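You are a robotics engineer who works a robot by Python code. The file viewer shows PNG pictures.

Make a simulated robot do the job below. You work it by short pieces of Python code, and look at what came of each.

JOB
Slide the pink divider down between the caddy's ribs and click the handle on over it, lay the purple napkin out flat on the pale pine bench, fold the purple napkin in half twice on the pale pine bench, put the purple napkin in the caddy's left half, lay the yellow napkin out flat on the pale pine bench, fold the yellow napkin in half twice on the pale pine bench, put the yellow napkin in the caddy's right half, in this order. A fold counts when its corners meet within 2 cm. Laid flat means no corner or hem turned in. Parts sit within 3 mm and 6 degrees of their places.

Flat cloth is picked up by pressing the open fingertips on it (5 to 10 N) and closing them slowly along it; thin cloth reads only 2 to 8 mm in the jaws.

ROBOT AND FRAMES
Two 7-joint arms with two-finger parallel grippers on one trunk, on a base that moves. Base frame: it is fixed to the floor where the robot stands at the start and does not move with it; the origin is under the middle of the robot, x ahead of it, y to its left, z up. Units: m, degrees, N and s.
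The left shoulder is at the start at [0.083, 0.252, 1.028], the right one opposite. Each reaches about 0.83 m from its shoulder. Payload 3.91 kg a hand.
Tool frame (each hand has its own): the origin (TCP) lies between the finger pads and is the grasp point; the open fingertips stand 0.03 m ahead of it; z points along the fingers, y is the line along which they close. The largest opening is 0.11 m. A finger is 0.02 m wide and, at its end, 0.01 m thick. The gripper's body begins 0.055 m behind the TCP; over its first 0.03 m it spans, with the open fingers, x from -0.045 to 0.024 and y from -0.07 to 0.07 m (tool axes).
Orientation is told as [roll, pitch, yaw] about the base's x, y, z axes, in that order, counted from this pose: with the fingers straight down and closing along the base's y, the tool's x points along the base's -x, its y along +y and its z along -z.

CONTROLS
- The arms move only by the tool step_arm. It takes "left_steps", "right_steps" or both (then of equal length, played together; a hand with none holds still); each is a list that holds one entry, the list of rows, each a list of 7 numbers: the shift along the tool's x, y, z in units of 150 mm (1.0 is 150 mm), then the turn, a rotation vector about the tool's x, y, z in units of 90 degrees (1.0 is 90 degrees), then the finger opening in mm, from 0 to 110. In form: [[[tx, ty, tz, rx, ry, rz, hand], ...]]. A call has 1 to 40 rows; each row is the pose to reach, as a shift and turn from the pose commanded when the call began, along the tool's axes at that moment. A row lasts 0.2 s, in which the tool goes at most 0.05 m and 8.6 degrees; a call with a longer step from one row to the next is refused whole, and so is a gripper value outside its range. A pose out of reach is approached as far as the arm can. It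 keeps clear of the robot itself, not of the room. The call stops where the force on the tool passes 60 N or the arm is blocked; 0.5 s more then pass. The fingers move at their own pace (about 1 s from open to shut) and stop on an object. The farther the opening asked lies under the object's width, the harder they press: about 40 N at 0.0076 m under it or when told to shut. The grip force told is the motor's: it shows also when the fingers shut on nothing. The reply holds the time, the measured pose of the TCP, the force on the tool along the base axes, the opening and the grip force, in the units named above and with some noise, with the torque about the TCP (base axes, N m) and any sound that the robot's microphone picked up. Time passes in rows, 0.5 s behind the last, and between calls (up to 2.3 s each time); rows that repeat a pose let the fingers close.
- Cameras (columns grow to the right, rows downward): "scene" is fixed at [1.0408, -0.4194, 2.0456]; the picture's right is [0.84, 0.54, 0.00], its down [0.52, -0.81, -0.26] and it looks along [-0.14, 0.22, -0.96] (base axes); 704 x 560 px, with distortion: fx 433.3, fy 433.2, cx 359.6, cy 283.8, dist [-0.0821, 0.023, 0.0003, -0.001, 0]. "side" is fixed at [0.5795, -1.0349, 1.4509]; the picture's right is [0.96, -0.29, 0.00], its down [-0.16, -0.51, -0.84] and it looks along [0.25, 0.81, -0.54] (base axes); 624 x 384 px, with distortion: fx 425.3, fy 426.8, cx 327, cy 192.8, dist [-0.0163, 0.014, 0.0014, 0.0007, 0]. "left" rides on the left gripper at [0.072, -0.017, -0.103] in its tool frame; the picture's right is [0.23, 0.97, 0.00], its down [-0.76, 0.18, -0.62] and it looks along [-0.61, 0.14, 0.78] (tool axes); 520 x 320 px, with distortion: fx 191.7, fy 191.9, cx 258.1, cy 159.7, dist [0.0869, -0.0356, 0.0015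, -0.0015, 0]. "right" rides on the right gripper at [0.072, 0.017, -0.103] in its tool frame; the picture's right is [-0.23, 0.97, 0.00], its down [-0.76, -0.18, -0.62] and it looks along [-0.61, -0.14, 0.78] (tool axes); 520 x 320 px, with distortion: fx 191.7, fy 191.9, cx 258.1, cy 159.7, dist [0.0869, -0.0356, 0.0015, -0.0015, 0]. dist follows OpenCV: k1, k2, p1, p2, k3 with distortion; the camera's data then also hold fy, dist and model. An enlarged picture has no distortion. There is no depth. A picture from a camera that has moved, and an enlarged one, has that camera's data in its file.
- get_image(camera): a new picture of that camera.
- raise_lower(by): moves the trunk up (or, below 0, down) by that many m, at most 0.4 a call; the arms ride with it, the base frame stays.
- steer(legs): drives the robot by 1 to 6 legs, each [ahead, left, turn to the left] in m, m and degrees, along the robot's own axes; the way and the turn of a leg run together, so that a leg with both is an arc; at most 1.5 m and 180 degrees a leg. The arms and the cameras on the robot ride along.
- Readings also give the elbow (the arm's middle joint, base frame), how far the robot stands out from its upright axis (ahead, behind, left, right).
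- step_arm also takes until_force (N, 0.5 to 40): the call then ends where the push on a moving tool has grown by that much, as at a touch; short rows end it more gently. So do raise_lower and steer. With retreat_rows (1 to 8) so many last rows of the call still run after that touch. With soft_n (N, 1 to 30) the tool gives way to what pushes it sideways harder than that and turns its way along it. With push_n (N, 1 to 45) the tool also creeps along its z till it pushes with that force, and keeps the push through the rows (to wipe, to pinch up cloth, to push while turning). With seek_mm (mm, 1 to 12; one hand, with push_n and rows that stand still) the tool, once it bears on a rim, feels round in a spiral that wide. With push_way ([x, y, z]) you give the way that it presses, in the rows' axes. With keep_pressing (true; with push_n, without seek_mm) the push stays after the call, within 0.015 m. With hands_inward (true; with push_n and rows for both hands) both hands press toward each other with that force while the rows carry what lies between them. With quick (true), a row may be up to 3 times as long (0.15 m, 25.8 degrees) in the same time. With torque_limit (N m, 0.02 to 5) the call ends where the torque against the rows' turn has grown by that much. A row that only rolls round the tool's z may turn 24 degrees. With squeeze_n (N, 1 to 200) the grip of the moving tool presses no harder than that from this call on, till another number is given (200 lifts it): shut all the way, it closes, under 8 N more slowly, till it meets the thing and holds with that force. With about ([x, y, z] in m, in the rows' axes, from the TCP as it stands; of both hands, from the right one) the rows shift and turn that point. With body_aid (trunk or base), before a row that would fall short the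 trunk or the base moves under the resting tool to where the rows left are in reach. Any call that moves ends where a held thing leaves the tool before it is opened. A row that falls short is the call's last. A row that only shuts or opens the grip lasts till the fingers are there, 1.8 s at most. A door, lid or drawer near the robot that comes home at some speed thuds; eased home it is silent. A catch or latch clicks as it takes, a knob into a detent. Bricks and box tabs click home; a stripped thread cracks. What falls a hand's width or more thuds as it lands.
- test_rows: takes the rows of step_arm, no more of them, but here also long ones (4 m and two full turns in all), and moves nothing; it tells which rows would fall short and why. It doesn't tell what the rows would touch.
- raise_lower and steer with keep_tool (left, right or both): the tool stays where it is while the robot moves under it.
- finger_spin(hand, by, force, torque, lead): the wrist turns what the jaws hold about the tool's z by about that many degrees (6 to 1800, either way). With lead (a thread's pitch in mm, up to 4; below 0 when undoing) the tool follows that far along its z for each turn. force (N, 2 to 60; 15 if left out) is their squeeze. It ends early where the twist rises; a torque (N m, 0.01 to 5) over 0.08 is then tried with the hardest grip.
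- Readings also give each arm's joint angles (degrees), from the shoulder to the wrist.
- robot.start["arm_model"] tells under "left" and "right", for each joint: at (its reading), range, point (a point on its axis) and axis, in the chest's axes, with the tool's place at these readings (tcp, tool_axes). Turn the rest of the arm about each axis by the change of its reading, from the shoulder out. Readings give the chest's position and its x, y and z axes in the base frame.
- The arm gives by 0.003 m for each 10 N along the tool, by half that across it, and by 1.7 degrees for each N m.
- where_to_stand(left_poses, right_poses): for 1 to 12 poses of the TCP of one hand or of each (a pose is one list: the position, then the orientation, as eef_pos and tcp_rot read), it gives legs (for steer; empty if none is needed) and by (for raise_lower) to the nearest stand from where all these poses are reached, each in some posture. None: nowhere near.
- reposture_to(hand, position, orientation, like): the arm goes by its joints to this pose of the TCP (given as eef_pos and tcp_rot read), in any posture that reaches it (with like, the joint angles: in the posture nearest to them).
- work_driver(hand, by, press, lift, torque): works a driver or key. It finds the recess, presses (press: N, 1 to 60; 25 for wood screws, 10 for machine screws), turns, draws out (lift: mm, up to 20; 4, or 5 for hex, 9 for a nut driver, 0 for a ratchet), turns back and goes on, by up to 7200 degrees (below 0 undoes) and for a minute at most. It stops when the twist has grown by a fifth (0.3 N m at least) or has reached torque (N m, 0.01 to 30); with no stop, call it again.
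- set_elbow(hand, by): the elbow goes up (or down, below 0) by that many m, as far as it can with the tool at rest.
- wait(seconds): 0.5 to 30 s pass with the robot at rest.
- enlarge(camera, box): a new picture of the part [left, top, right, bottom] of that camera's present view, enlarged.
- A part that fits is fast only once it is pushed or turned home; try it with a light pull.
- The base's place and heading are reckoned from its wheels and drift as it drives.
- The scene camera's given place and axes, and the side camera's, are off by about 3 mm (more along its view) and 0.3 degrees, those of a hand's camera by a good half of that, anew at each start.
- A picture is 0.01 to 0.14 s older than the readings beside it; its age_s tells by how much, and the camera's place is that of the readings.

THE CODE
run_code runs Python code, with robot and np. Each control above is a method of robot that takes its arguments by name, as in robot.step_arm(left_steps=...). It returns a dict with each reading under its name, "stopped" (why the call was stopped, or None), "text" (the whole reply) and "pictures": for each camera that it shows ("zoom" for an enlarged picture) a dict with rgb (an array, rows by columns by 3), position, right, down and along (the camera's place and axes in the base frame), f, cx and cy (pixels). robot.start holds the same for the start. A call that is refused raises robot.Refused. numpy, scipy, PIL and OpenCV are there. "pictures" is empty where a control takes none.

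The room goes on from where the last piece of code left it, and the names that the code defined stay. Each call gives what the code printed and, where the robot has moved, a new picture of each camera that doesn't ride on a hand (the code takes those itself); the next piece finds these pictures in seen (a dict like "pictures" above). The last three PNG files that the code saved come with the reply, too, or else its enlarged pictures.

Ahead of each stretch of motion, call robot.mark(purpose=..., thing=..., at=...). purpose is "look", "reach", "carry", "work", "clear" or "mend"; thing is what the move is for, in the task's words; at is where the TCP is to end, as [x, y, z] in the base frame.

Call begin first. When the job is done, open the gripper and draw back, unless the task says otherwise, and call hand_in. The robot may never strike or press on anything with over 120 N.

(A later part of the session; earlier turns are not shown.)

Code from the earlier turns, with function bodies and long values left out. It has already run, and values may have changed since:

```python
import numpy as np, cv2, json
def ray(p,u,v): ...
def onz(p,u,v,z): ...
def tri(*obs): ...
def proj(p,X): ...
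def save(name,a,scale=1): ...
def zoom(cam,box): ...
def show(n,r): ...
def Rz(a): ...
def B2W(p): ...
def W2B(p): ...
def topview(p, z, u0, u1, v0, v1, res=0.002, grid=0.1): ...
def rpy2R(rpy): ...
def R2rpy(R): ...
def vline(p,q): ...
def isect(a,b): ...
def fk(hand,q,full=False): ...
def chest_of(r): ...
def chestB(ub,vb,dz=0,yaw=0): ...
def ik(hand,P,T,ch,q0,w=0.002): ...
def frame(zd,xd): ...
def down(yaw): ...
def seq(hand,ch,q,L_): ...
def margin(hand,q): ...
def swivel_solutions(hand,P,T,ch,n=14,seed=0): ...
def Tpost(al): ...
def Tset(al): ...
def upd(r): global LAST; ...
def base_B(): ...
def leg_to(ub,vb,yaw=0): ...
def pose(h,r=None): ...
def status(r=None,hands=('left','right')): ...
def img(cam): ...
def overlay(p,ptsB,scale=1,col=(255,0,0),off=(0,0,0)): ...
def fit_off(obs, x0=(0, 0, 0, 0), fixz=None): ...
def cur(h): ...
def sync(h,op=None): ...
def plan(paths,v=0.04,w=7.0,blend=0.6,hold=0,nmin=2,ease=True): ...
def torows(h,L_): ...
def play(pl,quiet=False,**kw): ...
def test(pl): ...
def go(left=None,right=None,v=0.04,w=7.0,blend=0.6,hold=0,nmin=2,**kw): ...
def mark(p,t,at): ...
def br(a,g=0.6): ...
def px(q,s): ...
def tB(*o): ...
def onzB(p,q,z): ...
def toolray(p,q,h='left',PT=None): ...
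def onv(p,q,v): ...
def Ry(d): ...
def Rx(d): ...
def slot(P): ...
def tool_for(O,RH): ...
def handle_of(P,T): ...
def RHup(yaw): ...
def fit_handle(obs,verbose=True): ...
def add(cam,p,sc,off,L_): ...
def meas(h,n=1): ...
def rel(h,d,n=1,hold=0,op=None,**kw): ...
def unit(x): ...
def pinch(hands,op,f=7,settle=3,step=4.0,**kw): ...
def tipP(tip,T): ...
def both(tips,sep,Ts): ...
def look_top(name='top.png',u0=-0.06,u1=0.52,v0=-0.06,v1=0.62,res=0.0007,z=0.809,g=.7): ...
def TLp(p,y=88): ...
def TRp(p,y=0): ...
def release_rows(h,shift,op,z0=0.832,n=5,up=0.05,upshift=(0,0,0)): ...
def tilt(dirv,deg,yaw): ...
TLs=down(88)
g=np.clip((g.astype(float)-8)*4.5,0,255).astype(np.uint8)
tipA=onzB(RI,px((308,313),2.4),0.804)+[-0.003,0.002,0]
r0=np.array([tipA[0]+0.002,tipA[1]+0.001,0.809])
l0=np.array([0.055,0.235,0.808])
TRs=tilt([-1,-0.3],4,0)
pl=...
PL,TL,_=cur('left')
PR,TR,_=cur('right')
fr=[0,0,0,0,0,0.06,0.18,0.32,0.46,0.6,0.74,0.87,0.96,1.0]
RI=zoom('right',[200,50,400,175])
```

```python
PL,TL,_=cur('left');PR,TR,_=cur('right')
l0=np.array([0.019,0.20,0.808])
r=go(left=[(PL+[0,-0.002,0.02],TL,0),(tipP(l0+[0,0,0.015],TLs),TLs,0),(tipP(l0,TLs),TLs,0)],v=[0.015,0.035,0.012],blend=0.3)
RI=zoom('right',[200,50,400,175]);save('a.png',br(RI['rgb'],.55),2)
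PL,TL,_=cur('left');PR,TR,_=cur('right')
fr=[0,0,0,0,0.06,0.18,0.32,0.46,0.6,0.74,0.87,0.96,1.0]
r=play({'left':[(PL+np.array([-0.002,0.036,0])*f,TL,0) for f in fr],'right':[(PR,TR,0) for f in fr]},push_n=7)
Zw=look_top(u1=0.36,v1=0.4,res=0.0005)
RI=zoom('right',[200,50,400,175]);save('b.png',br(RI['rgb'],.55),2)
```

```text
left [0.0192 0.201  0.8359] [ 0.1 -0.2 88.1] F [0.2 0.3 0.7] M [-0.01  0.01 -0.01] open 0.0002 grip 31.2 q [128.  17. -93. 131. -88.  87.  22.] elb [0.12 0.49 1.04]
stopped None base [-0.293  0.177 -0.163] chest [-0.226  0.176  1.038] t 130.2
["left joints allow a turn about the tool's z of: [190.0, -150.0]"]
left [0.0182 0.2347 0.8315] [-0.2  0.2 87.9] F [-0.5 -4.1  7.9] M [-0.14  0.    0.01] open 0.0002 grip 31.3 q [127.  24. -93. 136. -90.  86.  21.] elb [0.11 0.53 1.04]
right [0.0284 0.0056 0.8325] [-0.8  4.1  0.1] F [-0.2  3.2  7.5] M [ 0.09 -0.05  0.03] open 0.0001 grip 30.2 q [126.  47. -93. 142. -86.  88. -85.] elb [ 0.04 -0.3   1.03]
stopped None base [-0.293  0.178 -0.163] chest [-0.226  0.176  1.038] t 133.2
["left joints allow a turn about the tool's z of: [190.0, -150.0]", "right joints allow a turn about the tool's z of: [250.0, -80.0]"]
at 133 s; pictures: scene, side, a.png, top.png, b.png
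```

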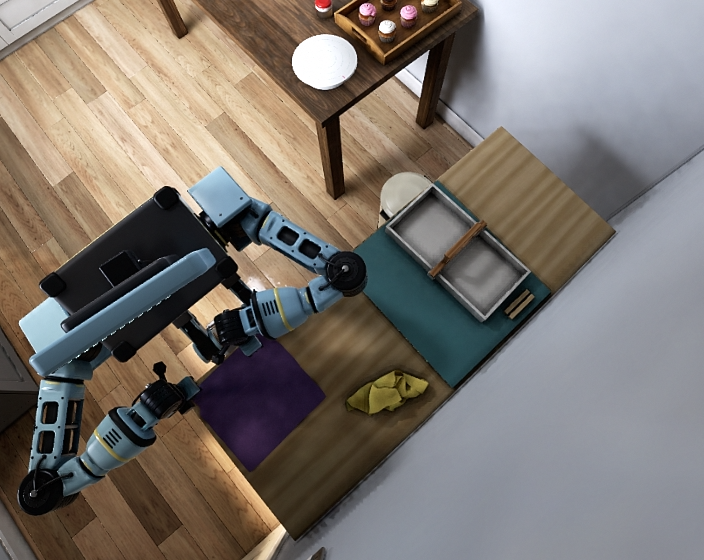

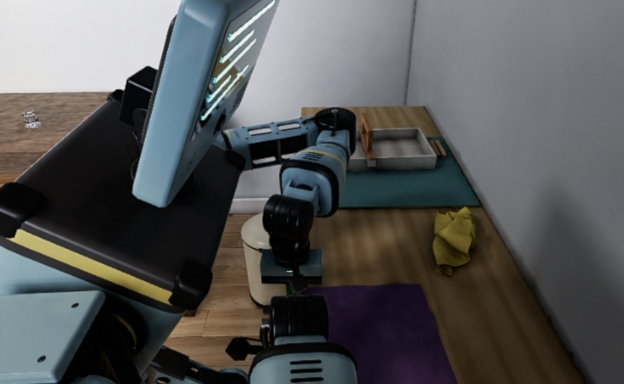

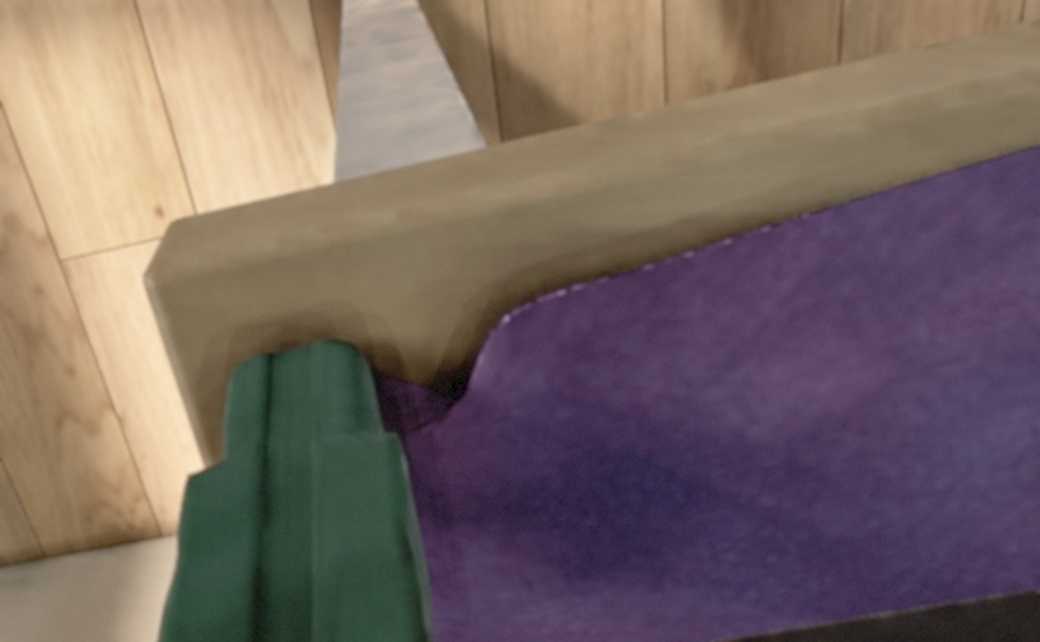

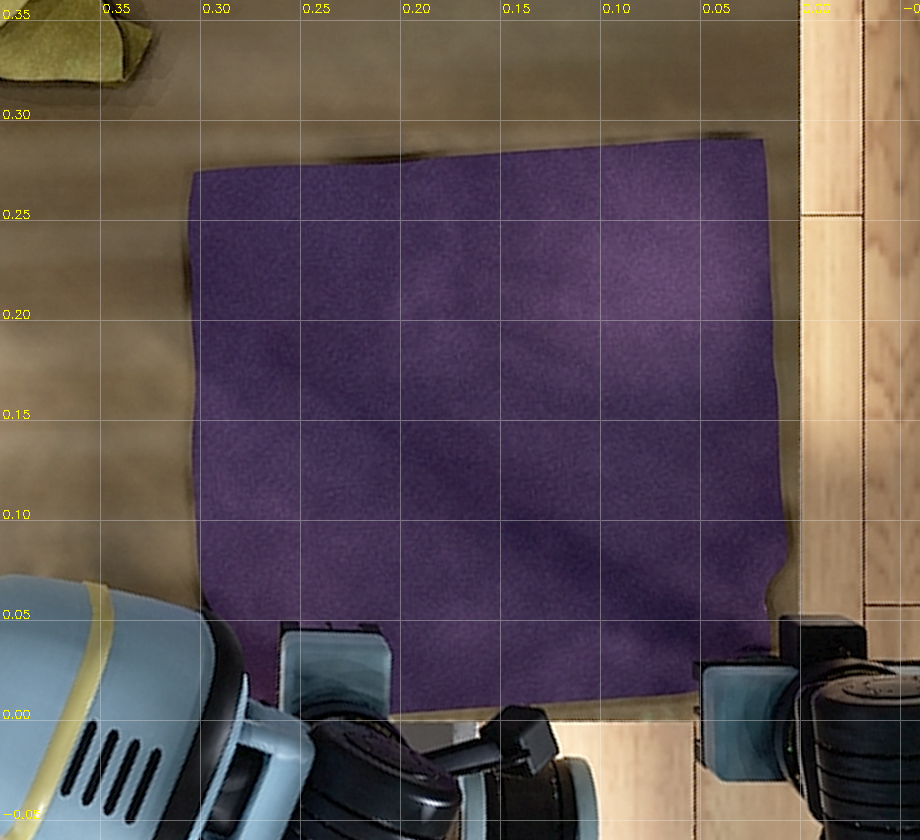

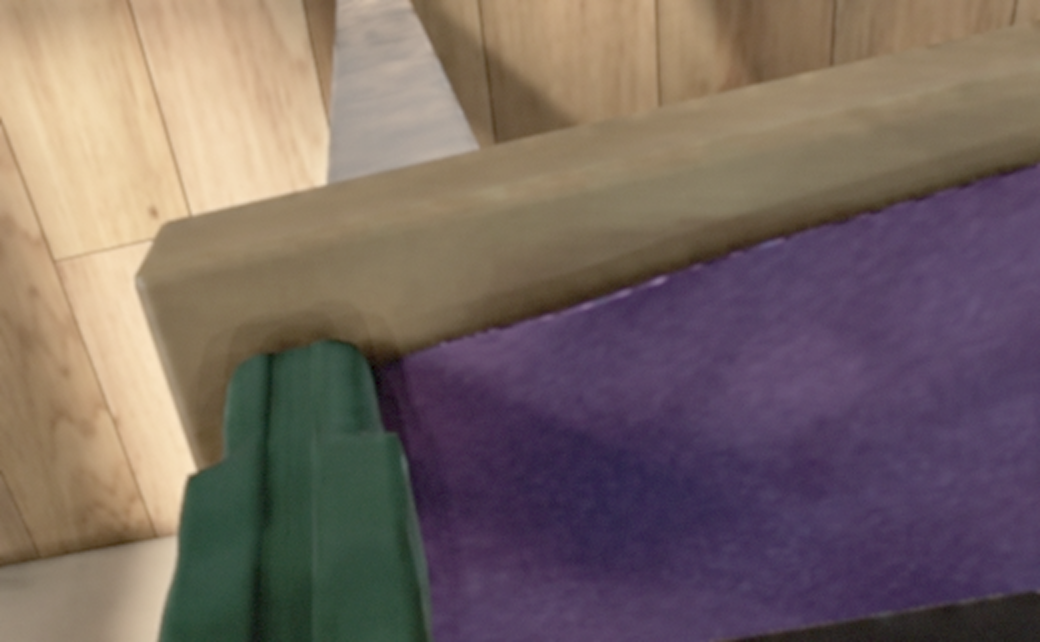

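```python
PL,TL,_=cur('left');PR,TR,_=cur('right')
fr=[0.08,0.25,0.45,0.65,0.85,1.0]
mark('work','purple napkin',PL+[0.027,0.004,0])
r=play({'left':[(PL+np.array([0.027,0.004,0.0015])*f,TL,0) for f in fr],'right':[(PR+np.array([0.016,0.012,0.0015])*f,TR,0) for f in fr]})
PL,TL,_=cur('left');PR,TR,_=cur('right')
mark('clear','purple napkin',[0.05,0.29,0.885])
pl=plan({'left':[(PL+[0,0,0.025],TL,0),([0.045,0.285,0.885],down(92),49)],'right':[(PR+[0,0,0.025],TR,0),([0.055,0.025,0.885],down(-88),49)]},v=[0.015,0.03],blend=0.3);test(pl)
r=play(pl)
Zw=look_top(u1=0.36,v1=0.4,res=0.0005)
LH=zoom('left',[120,20,380,180]);RI=zoom('right',[140,20,400,180]);save('a.png',br(LH['rgb'],.55),2);save('b.png',br(RI['rgb'],.55),2)
```

```text
left [0.0453 0.2411 0.8314] [ 0.1 -0.2 88. ] F [0.  0.2 0.7] M [ 0.01 -0.03  0.  ] open 0.0002 grip 31.3 q [127.  26. -93. 132. -90.  87.  14.] elb [0.11 0.54 1.04]
right [0.0432 0.0163 0.8328] [-1.2  4.3  0. ] F [0.2 0.2 3.2] M [-0.04 -0.03  0.  ] open 0.0001 grip 31.1 q [126.  44. -93. 138. -86.  89. -86.] elb [ 0.05 -0.29  1.03]
stopped None base [-0.293  0.177 -0.163] chest [-0.226  0.176  1.038] t 134.7
["left joints allow a turn about the tool's z of: [180.0, -150.0]", "right joints allow a turn about the tool's z of: [260.0, -80.0]"]
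17 rows: every row is in reach
left [0.0442 0.2877 0.8819] [ 0.3 -0.6 92.2] F [ 0.1 -0.4  0.6] M [-0.01 -0.   -0.02] open 0.0487 grip 0.1 q [132.  35. -88. 136. -80.  91.  14.] elb [0.08 0.59 1.07]
right [0.0554 0.0239 0.8831] [ -0.3  -0.3 -88.1] F [-0.  -0.7  0.4] M [ 0.03 -0.02  0.  ] open 0.0492 grip 0.1 q [136.  43. -92. 138. -79.  88.   2.] elb [ 0.05 -0.28  1.08]
stopped None base [-0.293  0.177 -0.163] chest [-0.226  0.176  1.038] t 138.5
["left joints allow a turn about the tool's z of: [180.0, -160.0]", "right joints allow a turn about the tool's z of: [170.0, -170.0]"]
at 139 s; pictures: scene, side, top.png, a.png, b.png
```

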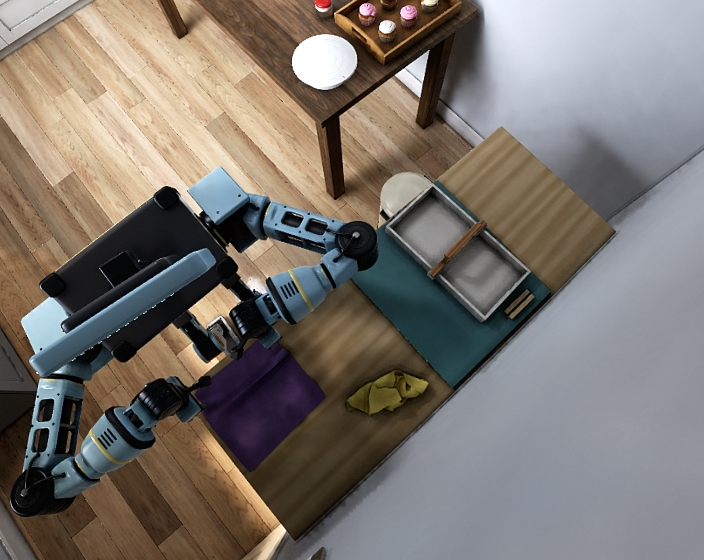

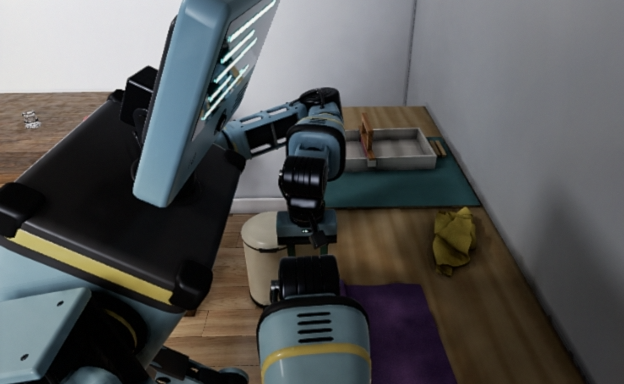

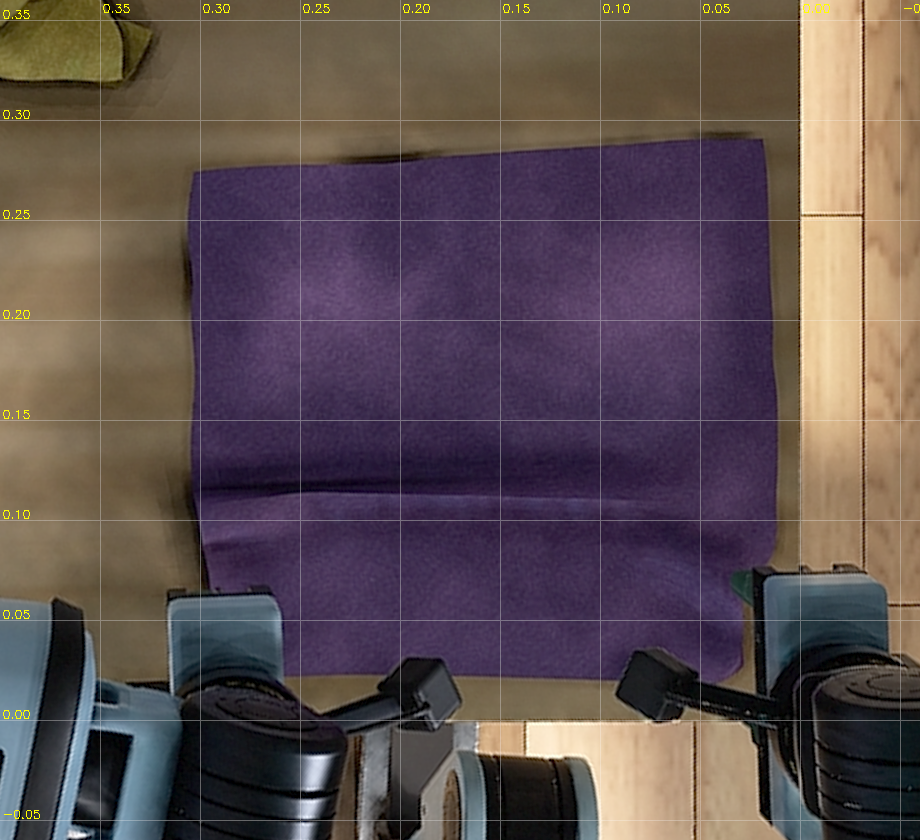

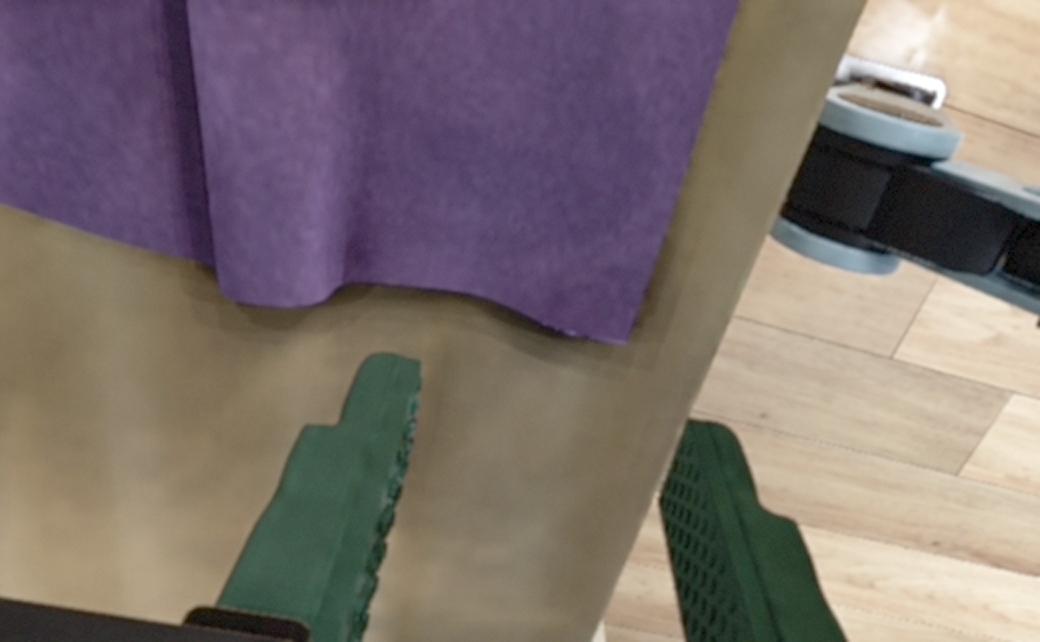

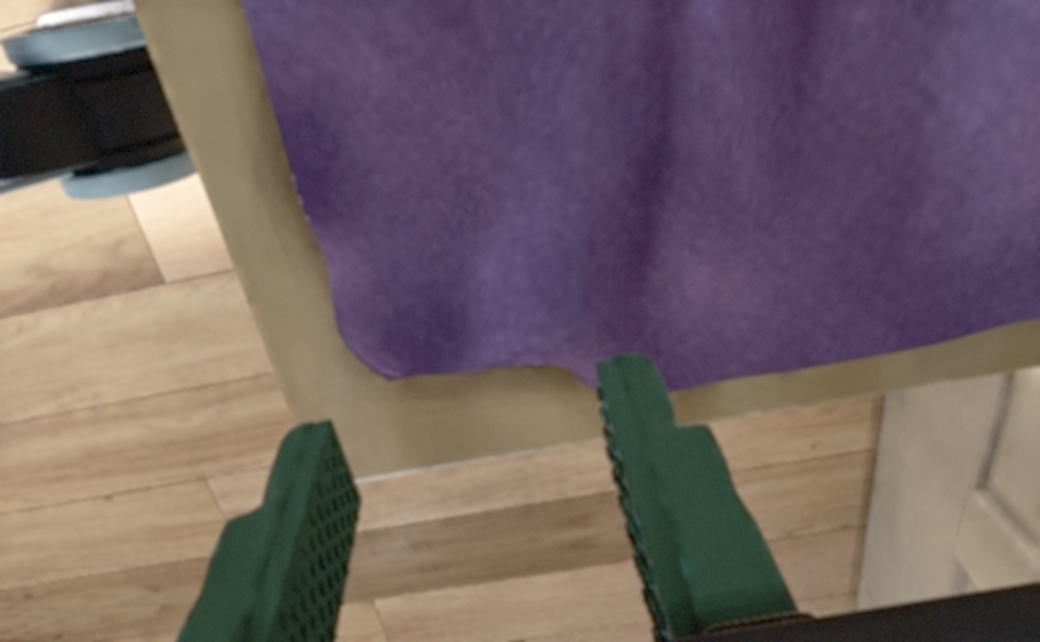

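```python
RI=zoom('right',[205,70,315,130]);save('b.png',br(RI['rgb'],.5),2.4)
Zx=zoom('scene',[188,375,228,415]);save('c.png',br(Zx['rgb'],.5),1.4)
LI=zoom('left',[160,0,330,70])
print(onzB(LH,px((627,343),2),0.803))
save('a.png',br(img('right')['rgb'],.6),2)
```

```text
[0.0244 0.2862 0.803 ]
at 139 s; pictures: b.png, c.png, a.png
```

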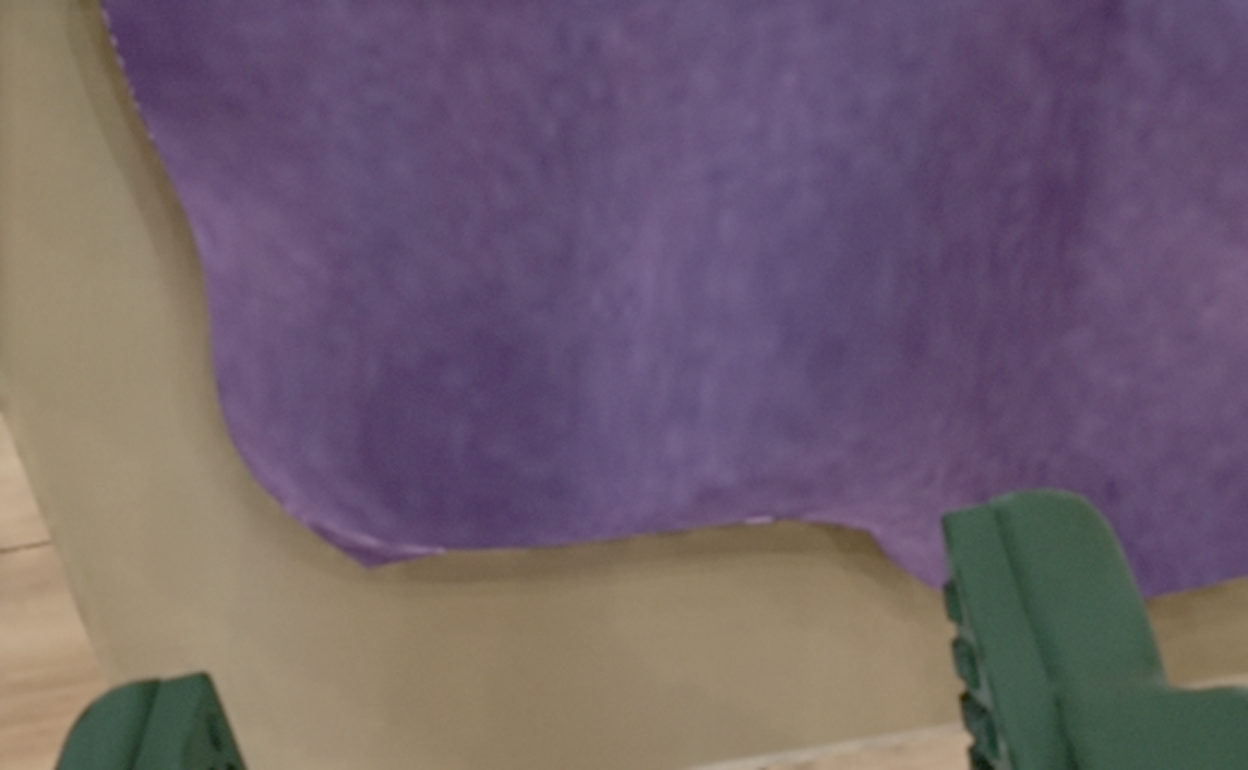

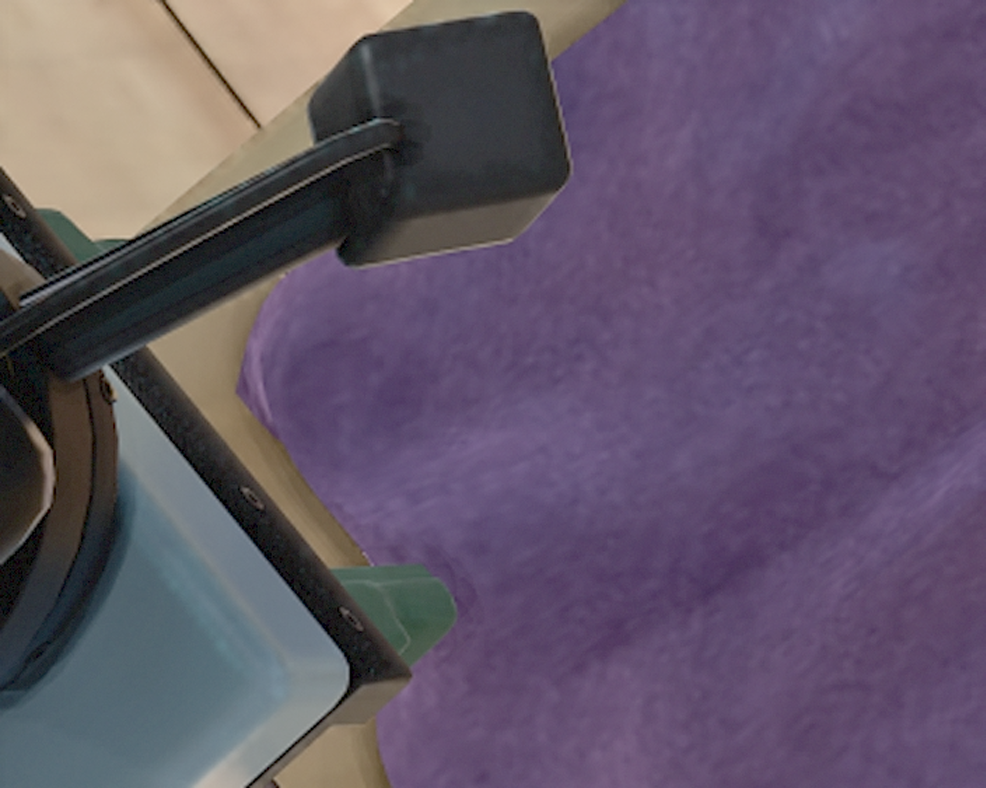

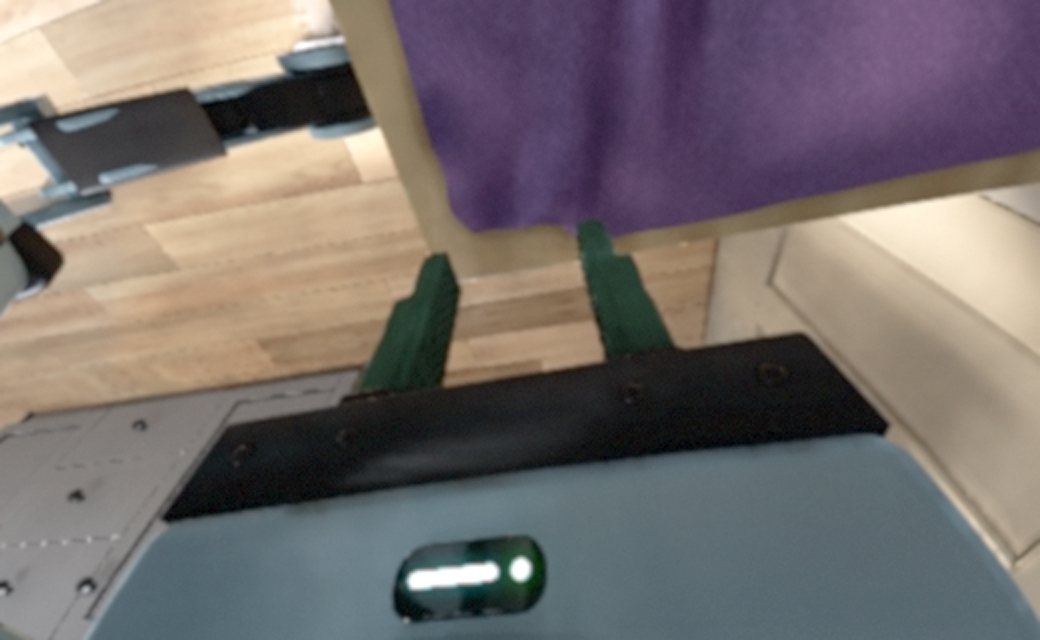

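```python
RIa=RI;sync('left',49);sync('right',49)
gC=np.array([0.2485,0.2845,0.838]);gD=np.array([0.2655,0.013,0.838])
mark('reach','purple napkin',gC-[0,0,0.007])
r=go(left=[(gC+[-0.04,0,0.05],down(92),49)],right=[(gD+[-0.055,0,0.05],down(-87.5),49)])
R8=img('right');c=proj(R8,B2W([0.045,0.02,0.805]))[0];print(c)
RI=zoom('right',[max(0,c[0]-40),c[1]-35,max(0,c[0]-40)+90,c[1]+35]);save('b.png',br(RI['rgb'],.5),2.4)
Zx=zoom('scene',[188,375,228,415]);save('c.png',br(Zx['rgb'],.5),1.4)
```

```text
left [0.2082 0.2856 0.887 ] [-0.   0.1 92.2] F [-0.2 -1.1 -0.3] M [-0.01 -0.04  0.03] open 0.0487 grip 0.0 q [130.  31. -88. 103. -84.  94. -15.] elb [0.09 0.57 1.06]
right [0.2083 0.0115 0.8877] [  0.2   0.  -87.6] F [-0.3  0.4  0. ] M [-0.03  0.02  0.01] open 0.0492 grip 0.1 q [133.  39. -93. 107. -83.  91. -24.] elb [ 0.06 -0.26  1.07]
stopped None base [-0.293  0.178 -0.163] chest [-0.226  0.175  1.038] t 140.4
["left joints allow a turn about the tool's z of: [150.0, -190.0]", "right joints allow a turn about the tool's z of: [200.0, -140.0]"]
[100.2644 121.4658]
at 140 s; pictures: scene, side, b.png, c.png
```

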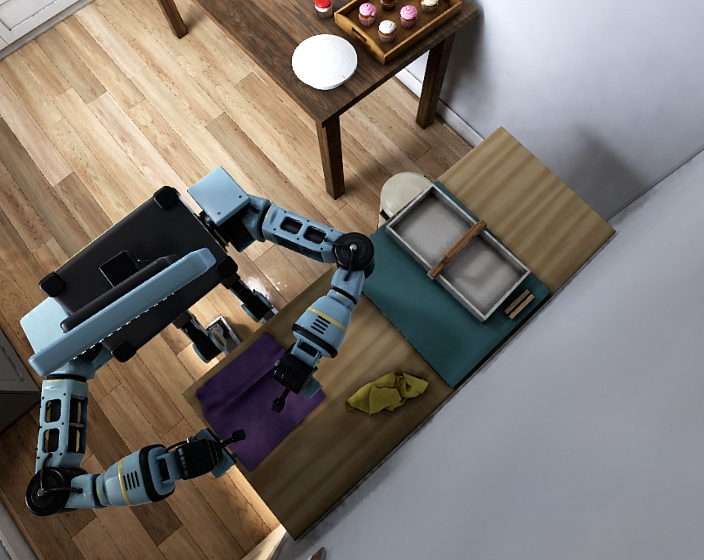

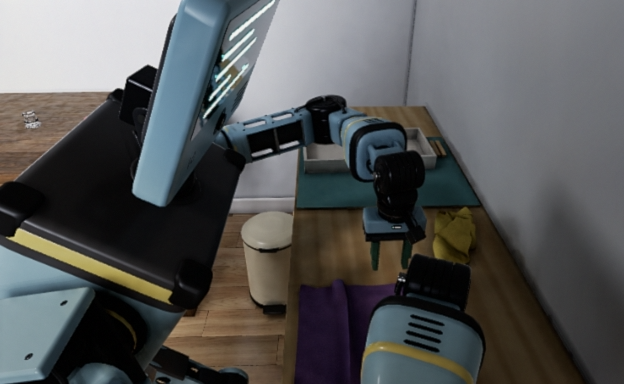

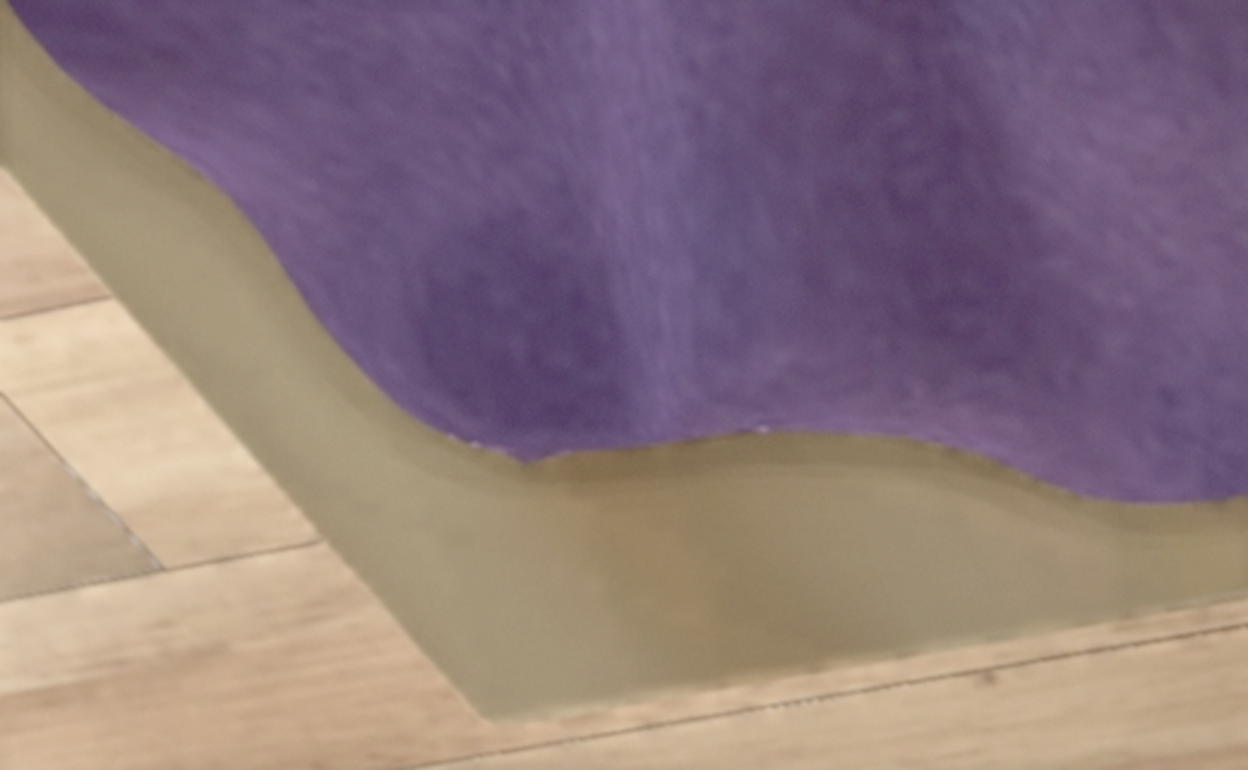

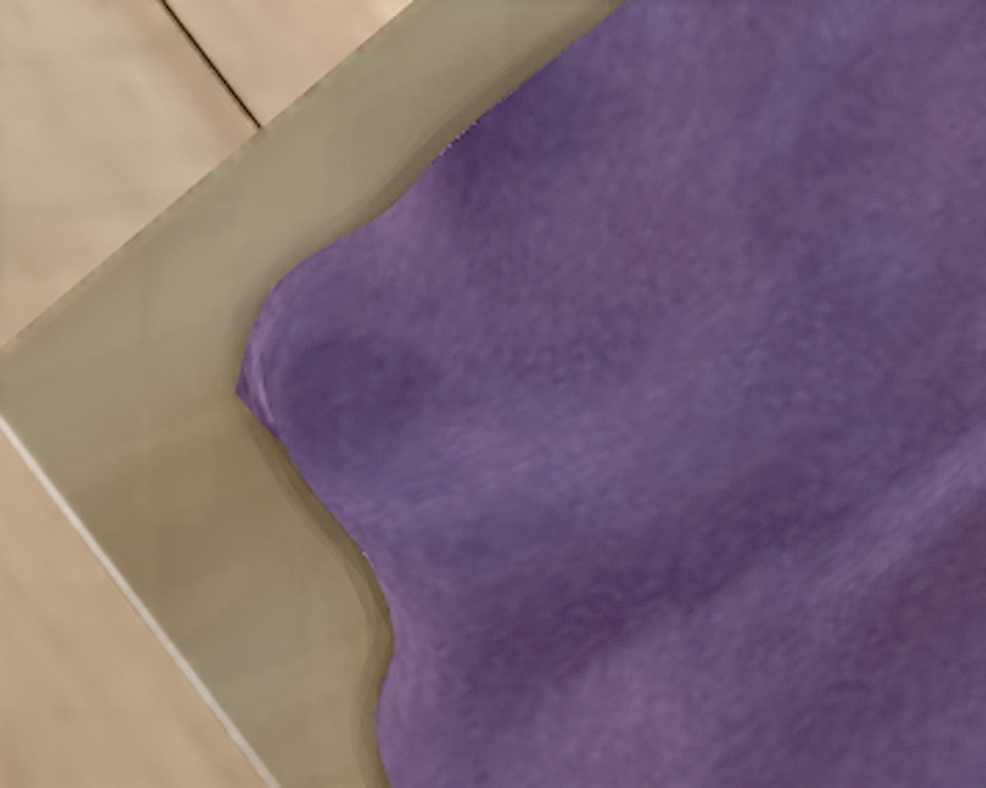

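```python
print('tip',tB((RIa,*px((370,568),2.4)),(RI,*px((525,462),2.4))))
print('hl',tB((RIa,*px((760,520),2.4)),(RI,*px((762,430),2.4))))
print('rim',tB((RIa,*px((440,550),2.4)),(RI,*px((560,452),2.4))))
print('near edge',tB((RIa,*px((205,260),2.4)),(RI,*px((235,205),2.4))))
print('bench corner',onzB(RI,px((490,720),2.4),0.801))
for q in [(237,392),(365,552),(392,650),(378,720),(275,285),(385,212),(470,125)]: print(q,onzB(Zx,px(q,1.4),0.81))
```

```text
tip (array([0.0293, 0.0117, 0.7984]), [0.1, 0.1])
hl (array([0.0658, 0.0155, 0.8112]), [0.1, 0.1])
rim (array([0.0367, 0.0135, 0.8015]), [0.1, 0.1])
near edge (array([0.0233, 0.0417, 0.8   ]), [0.6, 0.6])
bench corner [ 0.007  -0.0144  0.801 ]
(237, 392) [0.0284 0.0288 0.81  ]
(365, 552) [0.059  0.0294 0.81  ]
(392, 650) [0.0726 0.0243 0.81  ]
(378, 720) [0.0791 0.0171 0.81  ]
(275, 285) [0.0198 0.0418 0.81  ]
(385, 212) [0.022  0.0599 0.81  ]
(470, 125) [0.0202 0.0766 0.81  ]
at 140 s; pictures: none, as the robot has not moved
```

```python
r=go(left=[(gC+[0,0,0.018],down(92),49),(gC,down(92),49)],right=[(gD+[0,0,0.018],down(-87.5),49),(gD,down(-87.5),49)],v=[0.03,0.012],blend=0.3,quiet=True)
PL,TL,_=cur('left');PR,TR,_=cur('right')
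mark('work','purple napkin',gC+[0.06,0.012,-0.007])
fr=[0,0,0,0,0.05,0.15,0.28,0.42,0.56,0.7,0.84,0.95,1.0]
r=play({'left':[(PL+np.array([0.058,0.013,0])*f,TL,49) for f in fr],'right':[(PR+np.array([0.047,0.012,0])*f,TR,49) for f in fr]},push_n=4)
PL,TL,_=cur('left');PR,TR,_=cur('right')
r=go(left=[(PL+[0,0,0.03],TL,49)],right=[(PR+[0,0,0.03],TR,49)],v=0.015)
Zw=look_top(u1=0.42,v1=0.4,res=0.0005)
LH=zoom('left',[120,20,380,180]);RI=zoom('right',[140,20,400,180]);save('a.png',br(np.vstack([LH['rgb'],RI['rgb']]),.55),2)
Zx=zoom('scene',[195,375,245,425]);save('c.png',br(Zx['rgb'],.5),1.2)
```

```text
left [0.3044 0.2975 0.8318] [ 0.   0.2 92.2] F [-0.8 -1.4  3.2] M [-0.03  0.1   0.05] open 0.0487 grip 0.2 q [125.  24. -92.  79. -89.  89. -32.] elb [0.11 0.53 1.03]
right [0.3115 0.0236 0.8313] [  0.1   0.  -87.6] F [-2.3 -0.1  4.8] M [ 0.01  0.1  -0.01] open 0.0488 grip 0.1 q [127.  27. -95.  79. -87.  87. -40.] elb [ 0.1  -0.2   1.04]
stopped None base [-0.293  0.177 -0.163] chest [-0.227  0.175  1.036] t 145.1
["left joints allow a turn about the tool's z of: [140.0, -200.0]", "right joints allow a turn about the tool's z of: [210.0, -130.0]"]
left [0.3072 0.2995 0.8585] [-0.1  0.1 92.2] F [-0.1  0.7  0.3] M [-0.    0.01 -0.03] open 0.0487 grip 0.0 q [127.  24. -90.  79. -88.  91. -33.] elb [0.11 0.54 1.04]
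right [0.3122 0.0243 0.8615] [  0.2   0.  -87.6] F [-0.5  0.2  0.6] M [-0.03  0.01  0.05] open 0.0488 grip 0.0 q [130.  27. -94.  79. -85.  89. -40.] elb [ 0.1  -0.2   1.05]
stopped None base [-0.293  0.177 -0.163] chest [-0.227  0.174  1.036] t 146.4
["left joints allow a turn about the tool's z of: [130.0, -200.0]", "right joints allow a turn about the tool's z of: [210.0, -130.0]"]
at 146 s; pictures: scene, side, top.png, a.png, c.png
```

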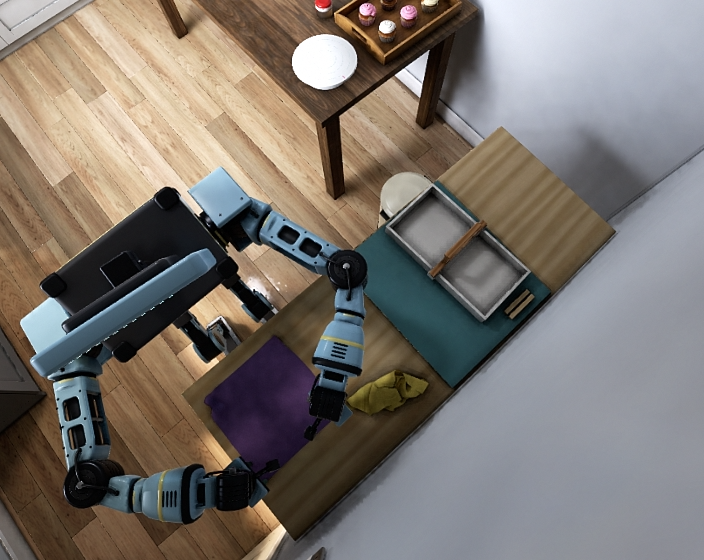

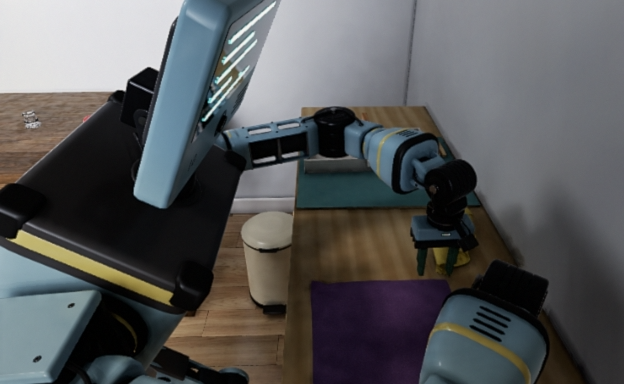

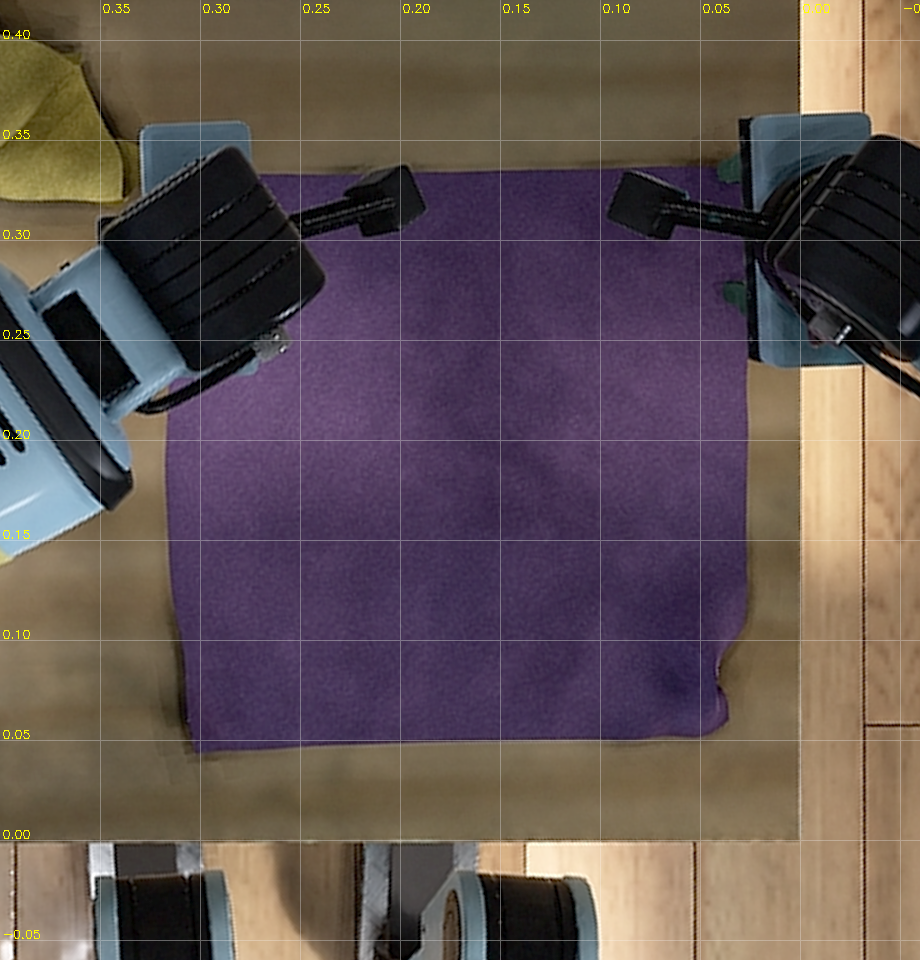

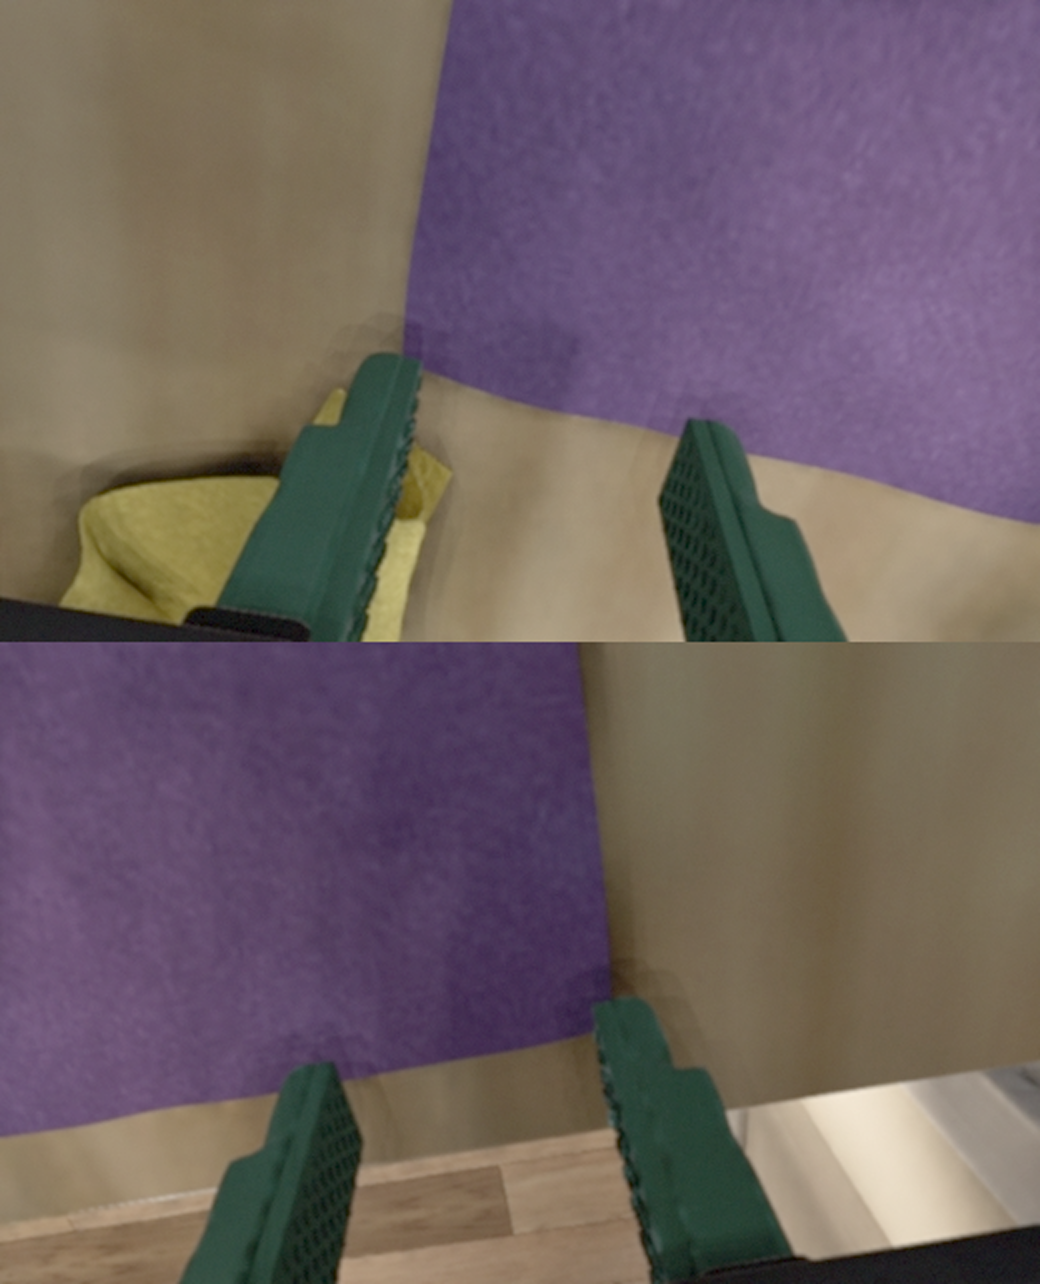

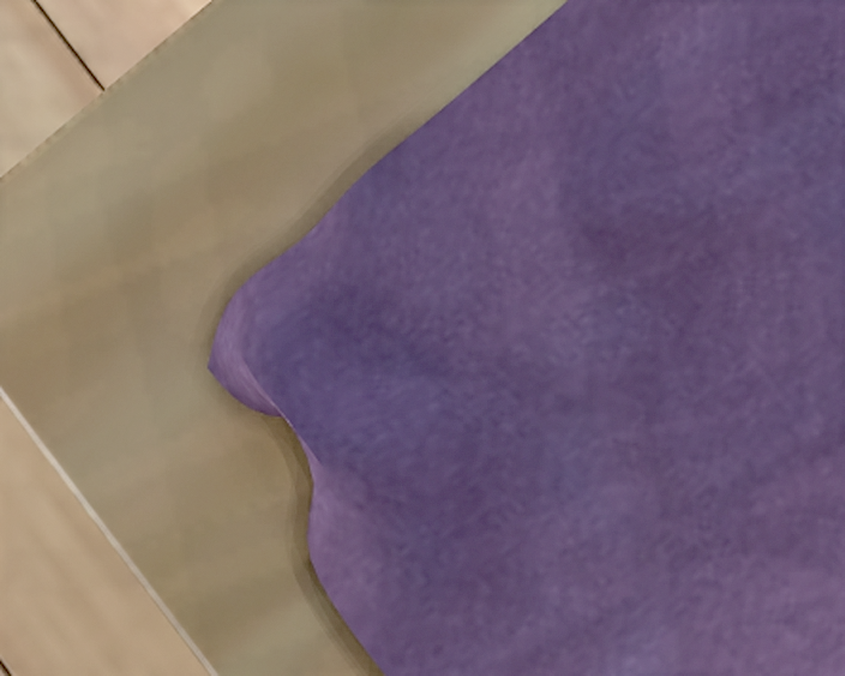

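```python
sync('left',49);sync('right',49)
PR,TR,_=cur('right')
gA=np.array([0.0615,0.047,0.839])
pl=plan({'left':[(gA+[0.03,0.04,0.05],down(10),42),(gA+[0,0,0.028],down(0),42)]},v=[0.04,0.03]);test(pl)
mark('mend','purple napkin',gA-[0,0,0.008])
r=play(pl)
LH=zoom('left',[185,70,325,160]);save('a.png',br(LH['rgb'],.55),2.4)
```

```text
16 rows: every row is in reach
left [0.058  0.0475 0.8666] [ 0.1 -0.2 -0.1] F [ 0.7 -0.1 -0.5] M [-0.01 -0.    0.  ] open 0.0416 grip 0.0 q [128.  -8. -87.  98. -86.  92. -74.] elb [0.11 0.35 1.04]
stopped None base [-0.293  0.178 -0.163] chest [-0.226  0.174  1.036] t 150.1
["left joints allow a turn about the tool's z of: [90.0, -240.0]"]
at 150 s; pictures: scene, side, a.png
```

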